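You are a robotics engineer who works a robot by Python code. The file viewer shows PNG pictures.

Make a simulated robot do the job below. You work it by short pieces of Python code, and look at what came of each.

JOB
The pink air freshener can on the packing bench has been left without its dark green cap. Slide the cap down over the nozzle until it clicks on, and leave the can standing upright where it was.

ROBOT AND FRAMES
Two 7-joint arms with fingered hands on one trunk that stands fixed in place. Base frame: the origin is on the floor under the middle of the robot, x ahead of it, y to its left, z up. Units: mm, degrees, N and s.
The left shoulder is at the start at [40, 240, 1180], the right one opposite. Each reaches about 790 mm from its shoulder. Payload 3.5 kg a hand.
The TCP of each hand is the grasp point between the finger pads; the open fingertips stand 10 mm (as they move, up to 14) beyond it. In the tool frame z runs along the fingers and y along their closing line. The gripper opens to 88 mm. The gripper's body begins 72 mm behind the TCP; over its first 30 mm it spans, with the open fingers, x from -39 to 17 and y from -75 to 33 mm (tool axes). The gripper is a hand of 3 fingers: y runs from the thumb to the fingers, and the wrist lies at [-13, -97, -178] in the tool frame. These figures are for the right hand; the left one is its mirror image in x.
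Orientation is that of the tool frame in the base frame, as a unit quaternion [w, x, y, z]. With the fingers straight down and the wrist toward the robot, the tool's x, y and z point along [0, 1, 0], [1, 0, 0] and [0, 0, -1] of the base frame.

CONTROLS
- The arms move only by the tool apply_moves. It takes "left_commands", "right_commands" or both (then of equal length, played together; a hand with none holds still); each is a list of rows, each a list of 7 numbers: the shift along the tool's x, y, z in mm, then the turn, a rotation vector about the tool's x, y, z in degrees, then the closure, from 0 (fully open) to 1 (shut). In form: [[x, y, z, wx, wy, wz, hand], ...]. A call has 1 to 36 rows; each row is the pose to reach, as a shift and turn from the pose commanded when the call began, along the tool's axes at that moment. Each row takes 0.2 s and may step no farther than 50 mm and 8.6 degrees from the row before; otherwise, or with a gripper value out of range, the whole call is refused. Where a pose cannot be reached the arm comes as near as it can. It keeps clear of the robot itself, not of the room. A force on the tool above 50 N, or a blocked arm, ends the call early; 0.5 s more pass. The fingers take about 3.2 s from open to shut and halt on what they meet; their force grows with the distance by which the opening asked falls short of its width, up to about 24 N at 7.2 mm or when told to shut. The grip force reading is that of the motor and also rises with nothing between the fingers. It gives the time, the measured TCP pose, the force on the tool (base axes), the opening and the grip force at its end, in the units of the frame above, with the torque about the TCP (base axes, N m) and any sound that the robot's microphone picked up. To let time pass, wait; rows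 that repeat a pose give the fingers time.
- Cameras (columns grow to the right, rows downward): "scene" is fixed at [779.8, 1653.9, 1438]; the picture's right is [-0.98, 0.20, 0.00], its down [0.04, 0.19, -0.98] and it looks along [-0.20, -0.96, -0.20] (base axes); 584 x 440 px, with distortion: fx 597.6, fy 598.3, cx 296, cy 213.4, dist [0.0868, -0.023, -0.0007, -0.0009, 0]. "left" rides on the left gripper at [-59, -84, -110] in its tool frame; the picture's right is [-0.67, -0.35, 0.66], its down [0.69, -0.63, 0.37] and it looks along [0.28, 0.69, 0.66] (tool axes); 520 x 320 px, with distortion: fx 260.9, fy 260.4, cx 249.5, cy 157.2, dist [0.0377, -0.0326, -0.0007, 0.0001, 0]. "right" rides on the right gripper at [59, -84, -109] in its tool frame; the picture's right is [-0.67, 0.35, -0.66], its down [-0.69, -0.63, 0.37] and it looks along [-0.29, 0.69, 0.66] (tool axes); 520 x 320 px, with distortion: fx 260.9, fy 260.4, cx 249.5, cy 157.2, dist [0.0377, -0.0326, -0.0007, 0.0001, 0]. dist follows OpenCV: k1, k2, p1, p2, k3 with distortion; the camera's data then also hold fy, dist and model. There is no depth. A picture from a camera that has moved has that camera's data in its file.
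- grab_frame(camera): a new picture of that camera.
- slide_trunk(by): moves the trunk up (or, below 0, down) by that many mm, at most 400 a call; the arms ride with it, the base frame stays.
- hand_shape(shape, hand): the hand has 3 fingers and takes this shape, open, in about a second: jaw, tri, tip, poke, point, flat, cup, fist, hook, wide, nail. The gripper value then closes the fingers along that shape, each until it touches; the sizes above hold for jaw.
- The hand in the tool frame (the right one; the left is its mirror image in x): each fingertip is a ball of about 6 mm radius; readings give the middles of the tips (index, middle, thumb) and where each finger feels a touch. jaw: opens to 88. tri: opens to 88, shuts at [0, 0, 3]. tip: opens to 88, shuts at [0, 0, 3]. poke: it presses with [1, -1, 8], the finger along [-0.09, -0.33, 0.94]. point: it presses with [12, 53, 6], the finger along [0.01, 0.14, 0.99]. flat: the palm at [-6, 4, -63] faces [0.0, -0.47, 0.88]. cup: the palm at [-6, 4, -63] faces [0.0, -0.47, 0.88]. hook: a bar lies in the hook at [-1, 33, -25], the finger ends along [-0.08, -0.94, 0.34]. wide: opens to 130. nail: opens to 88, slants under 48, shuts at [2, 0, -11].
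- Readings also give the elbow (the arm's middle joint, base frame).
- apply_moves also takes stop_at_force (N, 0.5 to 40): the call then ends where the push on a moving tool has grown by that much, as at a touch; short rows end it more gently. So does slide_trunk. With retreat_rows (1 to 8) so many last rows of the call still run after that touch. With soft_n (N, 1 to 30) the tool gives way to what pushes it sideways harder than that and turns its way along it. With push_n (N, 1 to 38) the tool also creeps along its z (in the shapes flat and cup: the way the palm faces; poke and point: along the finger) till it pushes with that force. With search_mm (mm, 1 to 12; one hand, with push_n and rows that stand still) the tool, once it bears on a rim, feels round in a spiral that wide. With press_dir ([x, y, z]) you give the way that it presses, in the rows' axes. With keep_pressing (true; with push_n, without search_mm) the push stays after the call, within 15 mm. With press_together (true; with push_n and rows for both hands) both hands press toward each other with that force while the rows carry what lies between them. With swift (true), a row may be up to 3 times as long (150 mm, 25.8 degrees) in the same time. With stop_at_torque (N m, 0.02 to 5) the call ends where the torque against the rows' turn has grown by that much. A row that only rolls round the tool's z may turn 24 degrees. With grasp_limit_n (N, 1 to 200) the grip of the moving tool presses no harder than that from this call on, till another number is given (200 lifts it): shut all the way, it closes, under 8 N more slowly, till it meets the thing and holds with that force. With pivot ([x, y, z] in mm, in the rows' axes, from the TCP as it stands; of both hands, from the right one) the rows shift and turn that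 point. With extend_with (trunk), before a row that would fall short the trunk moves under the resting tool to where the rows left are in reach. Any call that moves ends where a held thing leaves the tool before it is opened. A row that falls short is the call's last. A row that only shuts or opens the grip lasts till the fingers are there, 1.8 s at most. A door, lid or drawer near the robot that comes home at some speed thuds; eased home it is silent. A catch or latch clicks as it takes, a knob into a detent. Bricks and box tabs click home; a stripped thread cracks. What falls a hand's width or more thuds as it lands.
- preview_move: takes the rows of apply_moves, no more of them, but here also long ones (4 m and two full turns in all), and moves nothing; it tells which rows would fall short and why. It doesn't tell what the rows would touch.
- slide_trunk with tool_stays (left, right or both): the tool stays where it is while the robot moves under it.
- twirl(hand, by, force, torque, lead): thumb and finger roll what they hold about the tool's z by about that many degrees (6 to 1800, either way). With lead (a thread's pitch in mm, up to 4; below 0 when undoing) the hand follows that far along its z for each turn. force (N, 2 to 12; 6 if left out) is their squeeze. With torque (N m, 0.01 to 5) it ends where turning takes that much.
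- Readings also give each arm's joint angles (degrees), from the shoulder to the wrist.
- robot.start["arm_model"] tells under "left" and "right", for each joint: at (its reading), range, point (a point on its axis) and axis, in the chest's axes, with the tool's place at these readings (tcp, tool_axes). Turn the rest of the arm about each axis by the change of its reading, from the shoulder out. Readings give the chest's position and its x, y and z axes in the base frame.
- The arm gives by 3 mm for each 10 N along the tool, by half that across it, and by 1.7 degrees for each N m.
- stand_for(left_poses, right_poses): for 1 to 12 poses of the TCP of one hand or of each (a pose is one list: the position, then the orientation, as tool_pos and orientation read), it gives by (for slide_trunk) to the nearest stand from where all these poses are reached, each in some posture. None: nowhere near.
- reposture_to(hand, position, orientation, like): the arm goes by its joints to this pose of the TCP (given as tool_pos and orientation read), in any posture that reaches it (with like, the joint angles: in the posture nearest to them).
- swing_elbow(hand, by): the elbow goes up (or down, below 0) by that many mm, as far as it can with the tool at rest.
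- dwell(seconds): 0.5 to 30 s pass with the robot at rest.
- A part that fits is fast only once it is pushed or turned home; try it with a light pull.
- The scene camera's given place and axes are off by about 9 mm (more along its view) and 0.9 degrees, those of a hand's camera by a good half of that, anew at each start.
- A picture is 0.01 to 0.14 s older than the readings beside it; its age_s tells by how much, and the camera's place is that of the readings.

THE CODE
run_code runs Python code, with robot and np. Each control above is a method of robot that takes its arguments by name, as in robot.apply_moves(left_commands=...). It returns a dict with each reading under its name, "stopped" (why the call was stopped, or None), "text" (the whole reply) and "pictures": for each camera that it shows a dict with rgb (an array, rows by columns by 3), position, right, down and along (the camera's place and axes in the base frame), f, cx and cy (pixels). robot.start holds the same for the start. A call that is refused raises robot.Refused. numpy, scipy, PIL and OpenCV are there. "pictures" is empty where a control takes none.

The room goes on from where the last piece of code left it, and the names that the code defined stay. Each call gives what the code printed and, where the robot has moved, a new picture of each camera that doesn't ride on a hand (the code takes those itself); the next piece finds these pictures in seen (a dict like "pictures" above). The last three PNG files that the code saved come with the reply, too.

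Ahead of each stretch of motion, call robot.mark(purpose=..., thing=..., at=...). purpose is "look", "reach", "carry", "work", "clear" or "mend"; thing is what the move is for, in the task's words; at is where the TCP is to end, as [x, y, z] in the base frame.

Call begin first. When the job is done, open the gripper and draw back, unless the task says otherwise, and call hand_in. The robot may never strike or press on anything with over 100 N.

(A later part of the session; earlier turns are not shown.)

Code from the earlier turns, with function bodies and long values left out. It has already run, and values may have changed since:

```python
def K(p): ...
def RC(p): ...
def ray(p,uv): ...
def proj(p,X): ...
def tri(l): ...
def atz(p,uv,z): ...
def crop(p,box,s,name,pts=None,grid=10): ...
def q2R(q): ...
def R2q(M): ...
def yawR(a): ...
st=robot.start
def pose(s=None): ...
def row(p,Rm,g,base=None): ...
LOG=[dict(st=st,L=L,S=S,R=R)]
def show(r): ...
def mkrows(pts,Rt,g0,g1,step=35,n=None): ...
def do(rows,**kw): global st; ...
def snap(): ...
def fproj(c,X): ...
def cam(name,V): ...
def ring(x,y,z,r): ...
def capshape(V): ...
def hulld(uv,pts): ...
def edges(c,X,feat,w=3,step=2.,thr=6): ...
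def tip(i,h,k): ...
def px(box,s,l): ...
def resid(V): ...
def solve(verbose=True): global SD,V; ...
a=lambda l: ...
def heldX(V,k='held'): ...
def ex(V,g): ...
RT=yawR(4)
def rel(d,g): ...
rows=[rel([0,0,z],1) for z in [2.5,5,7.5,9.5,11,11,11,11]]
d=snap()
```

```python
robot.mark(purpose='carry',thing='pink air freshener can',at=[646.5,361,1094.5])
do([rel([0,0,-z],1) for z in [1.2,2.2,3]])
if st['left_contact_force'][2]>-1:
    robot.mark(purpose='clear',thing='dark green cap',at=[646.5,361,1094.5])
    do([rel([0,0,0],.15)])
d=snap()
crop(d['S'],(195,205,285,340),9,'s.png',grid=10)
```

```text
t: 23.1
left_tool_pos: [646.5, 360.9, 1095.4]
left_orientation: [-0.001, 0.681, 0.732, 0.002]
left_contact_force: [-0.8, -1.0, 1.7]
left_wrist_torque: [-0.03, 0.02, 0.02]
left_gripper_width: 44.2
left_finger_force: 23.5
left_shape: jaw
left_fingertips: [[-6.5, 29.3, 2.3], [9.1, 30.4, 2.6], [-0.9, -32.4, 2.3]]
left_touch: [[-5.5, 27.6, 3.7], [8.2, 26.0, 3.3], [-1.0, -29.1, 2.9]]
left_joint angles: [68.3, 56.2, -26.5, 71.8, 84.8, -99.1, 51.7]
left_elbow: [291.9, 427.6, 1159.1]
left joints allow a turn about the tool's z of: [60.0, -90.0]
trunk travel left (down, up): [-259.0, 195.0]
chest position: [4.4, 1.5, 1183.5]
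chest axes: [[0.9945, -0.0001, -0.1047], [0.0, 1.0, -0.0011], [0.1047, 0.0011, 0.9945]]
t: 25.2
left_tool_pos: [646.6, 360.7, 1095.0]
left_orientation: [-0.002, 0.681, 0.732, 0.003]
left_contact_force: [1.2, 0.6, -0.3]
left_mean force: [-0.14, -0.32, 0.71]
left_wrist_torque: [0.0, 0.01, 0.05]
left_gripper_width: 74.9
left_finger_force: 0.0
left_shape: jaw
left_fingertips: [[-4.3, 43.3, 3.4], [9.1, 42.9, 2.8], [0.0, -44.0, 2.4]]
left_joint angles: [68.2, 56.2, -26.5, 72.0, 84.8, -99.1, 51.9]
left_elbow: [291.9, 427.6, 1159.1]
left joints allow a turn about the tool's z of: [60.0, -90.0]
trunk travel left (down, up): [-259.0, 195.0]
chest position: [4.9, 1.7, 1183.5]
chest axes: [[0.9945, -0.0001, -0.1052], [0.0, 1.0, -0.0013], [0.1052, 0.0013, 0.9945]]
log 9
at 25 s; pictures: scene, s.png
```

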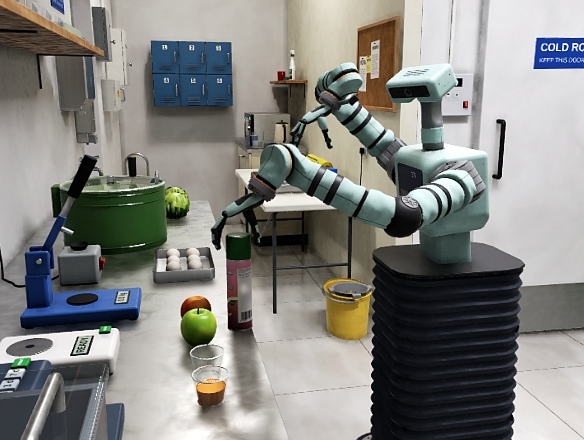

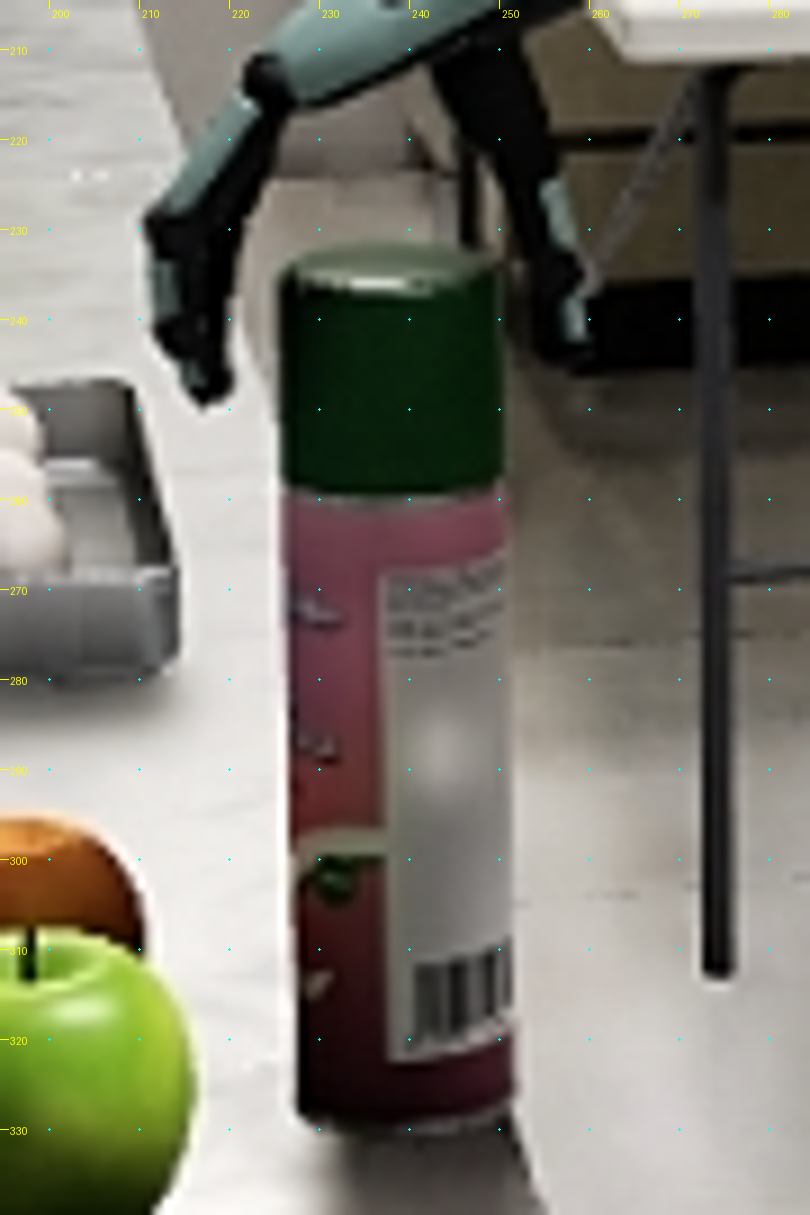

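```python
robot.mark(purpose='clear',thing='pink air freshener can',at=[530,360,1230])
do(mkrows([(646.6,360.7,1195),(530,360,1230)],yawR(4),.15,0,step=35))
d=snap()
crop(d['S'],(175,215,285,345),8,'s.png',grid=0)
crop(d['L'],(200,60,460,280),5,'left.png',grid=0)
```

```text
t: 27.4
left_tool_pos: [528.2, 359.9, 1229.3]
left_orientation: [0.004, 0.681, 0.732, 0.0]
left_contact_force: [-0.6, -0.5, -0.1]
left_wrist_torque: [0.0, -0.03, 0.01]
left_gripper_width: 84.9
left_finger_force: 0.1
left_shape: jaw
left_fingertips: [[-4.7, 46.8, 3.3], [9.2, 49.4, 4.4], [0.5, -49.8, 0.4]]
left_joint angles: [74.4, 75.8, -24.5, 93.5, 114.6, -120.5, 73.7]
left_elbow: [234.3, 483.3, 1230.1]
left joints allow a turn about the tool's z of: [80.0, -100.0]
trunk travel left (down, up): [-259.0, 195.0]
chest position: [4.2, 1.9, 1183.5]
chest axes: [[0.9945, -0.0002, -0.1046], [0.0, 1.0, -0.0015], [0.1046, 0.0015, 0.9945]]
log 10
at 27 s; pictures: scene, s.png, left.png
```

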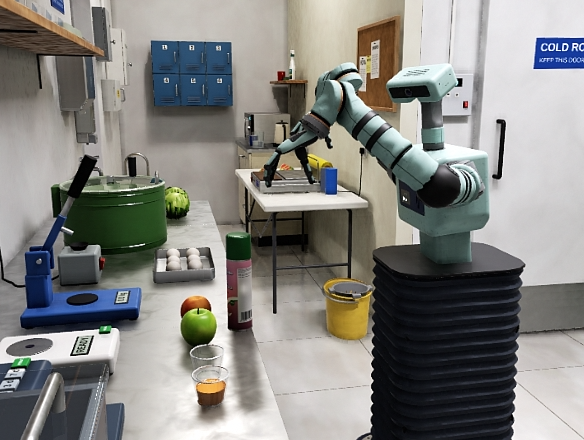

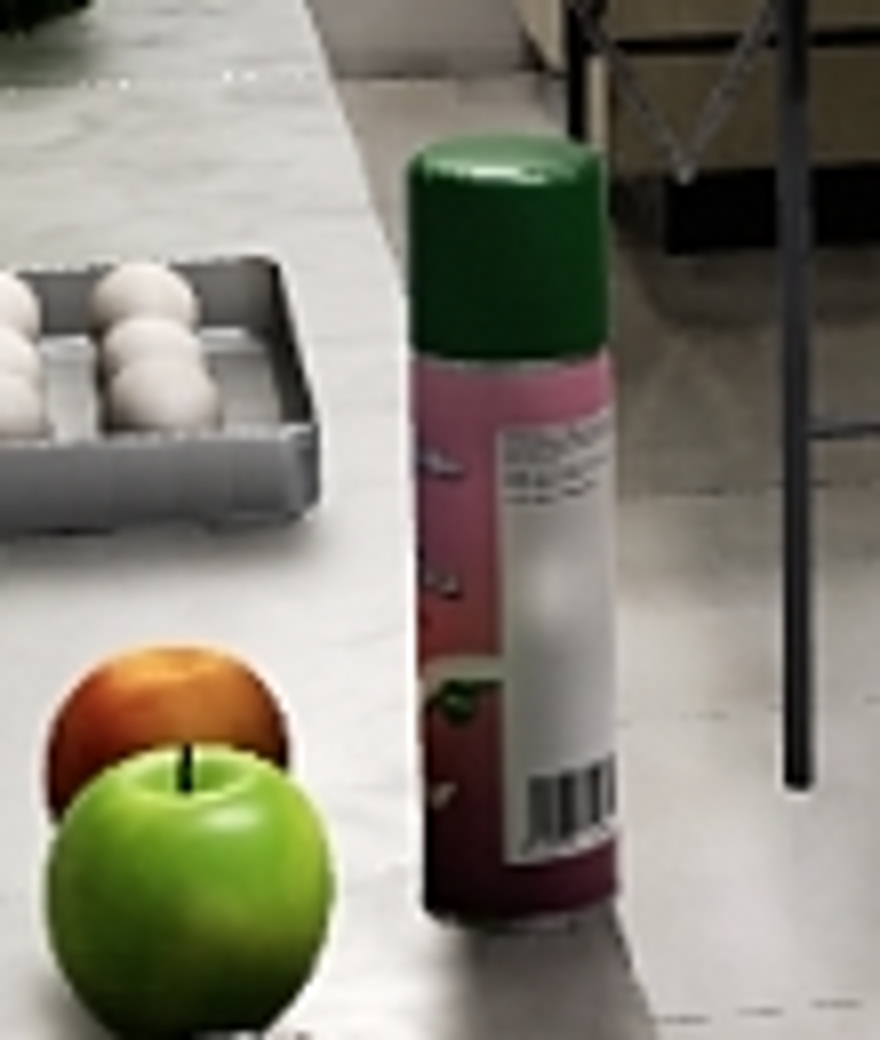

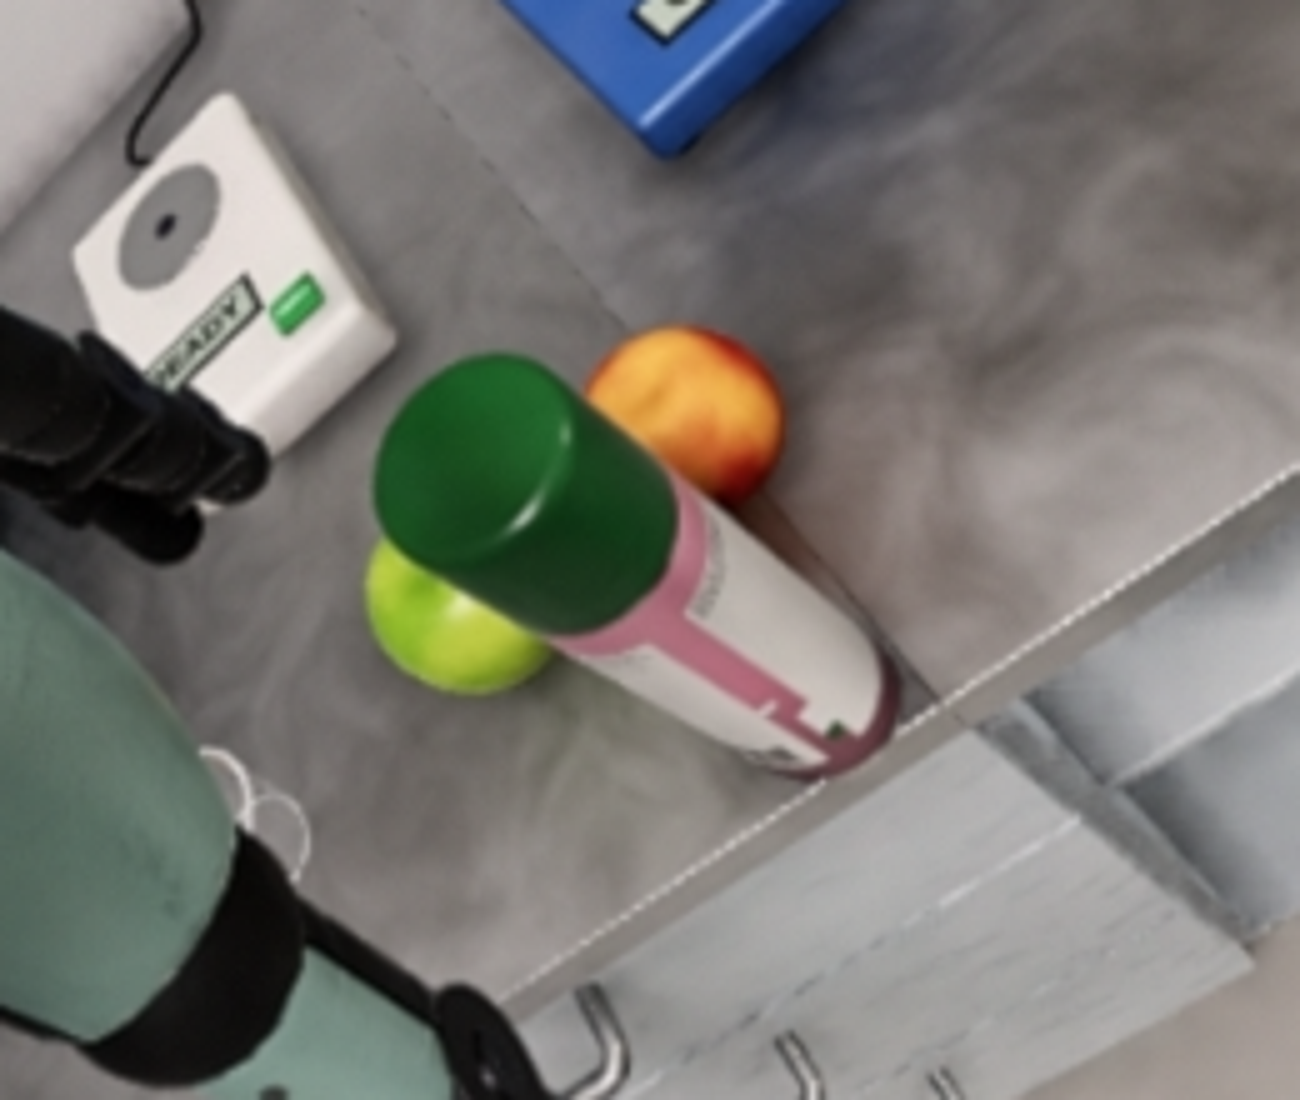

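Request:
hand_in()

```text
Handed in.
```

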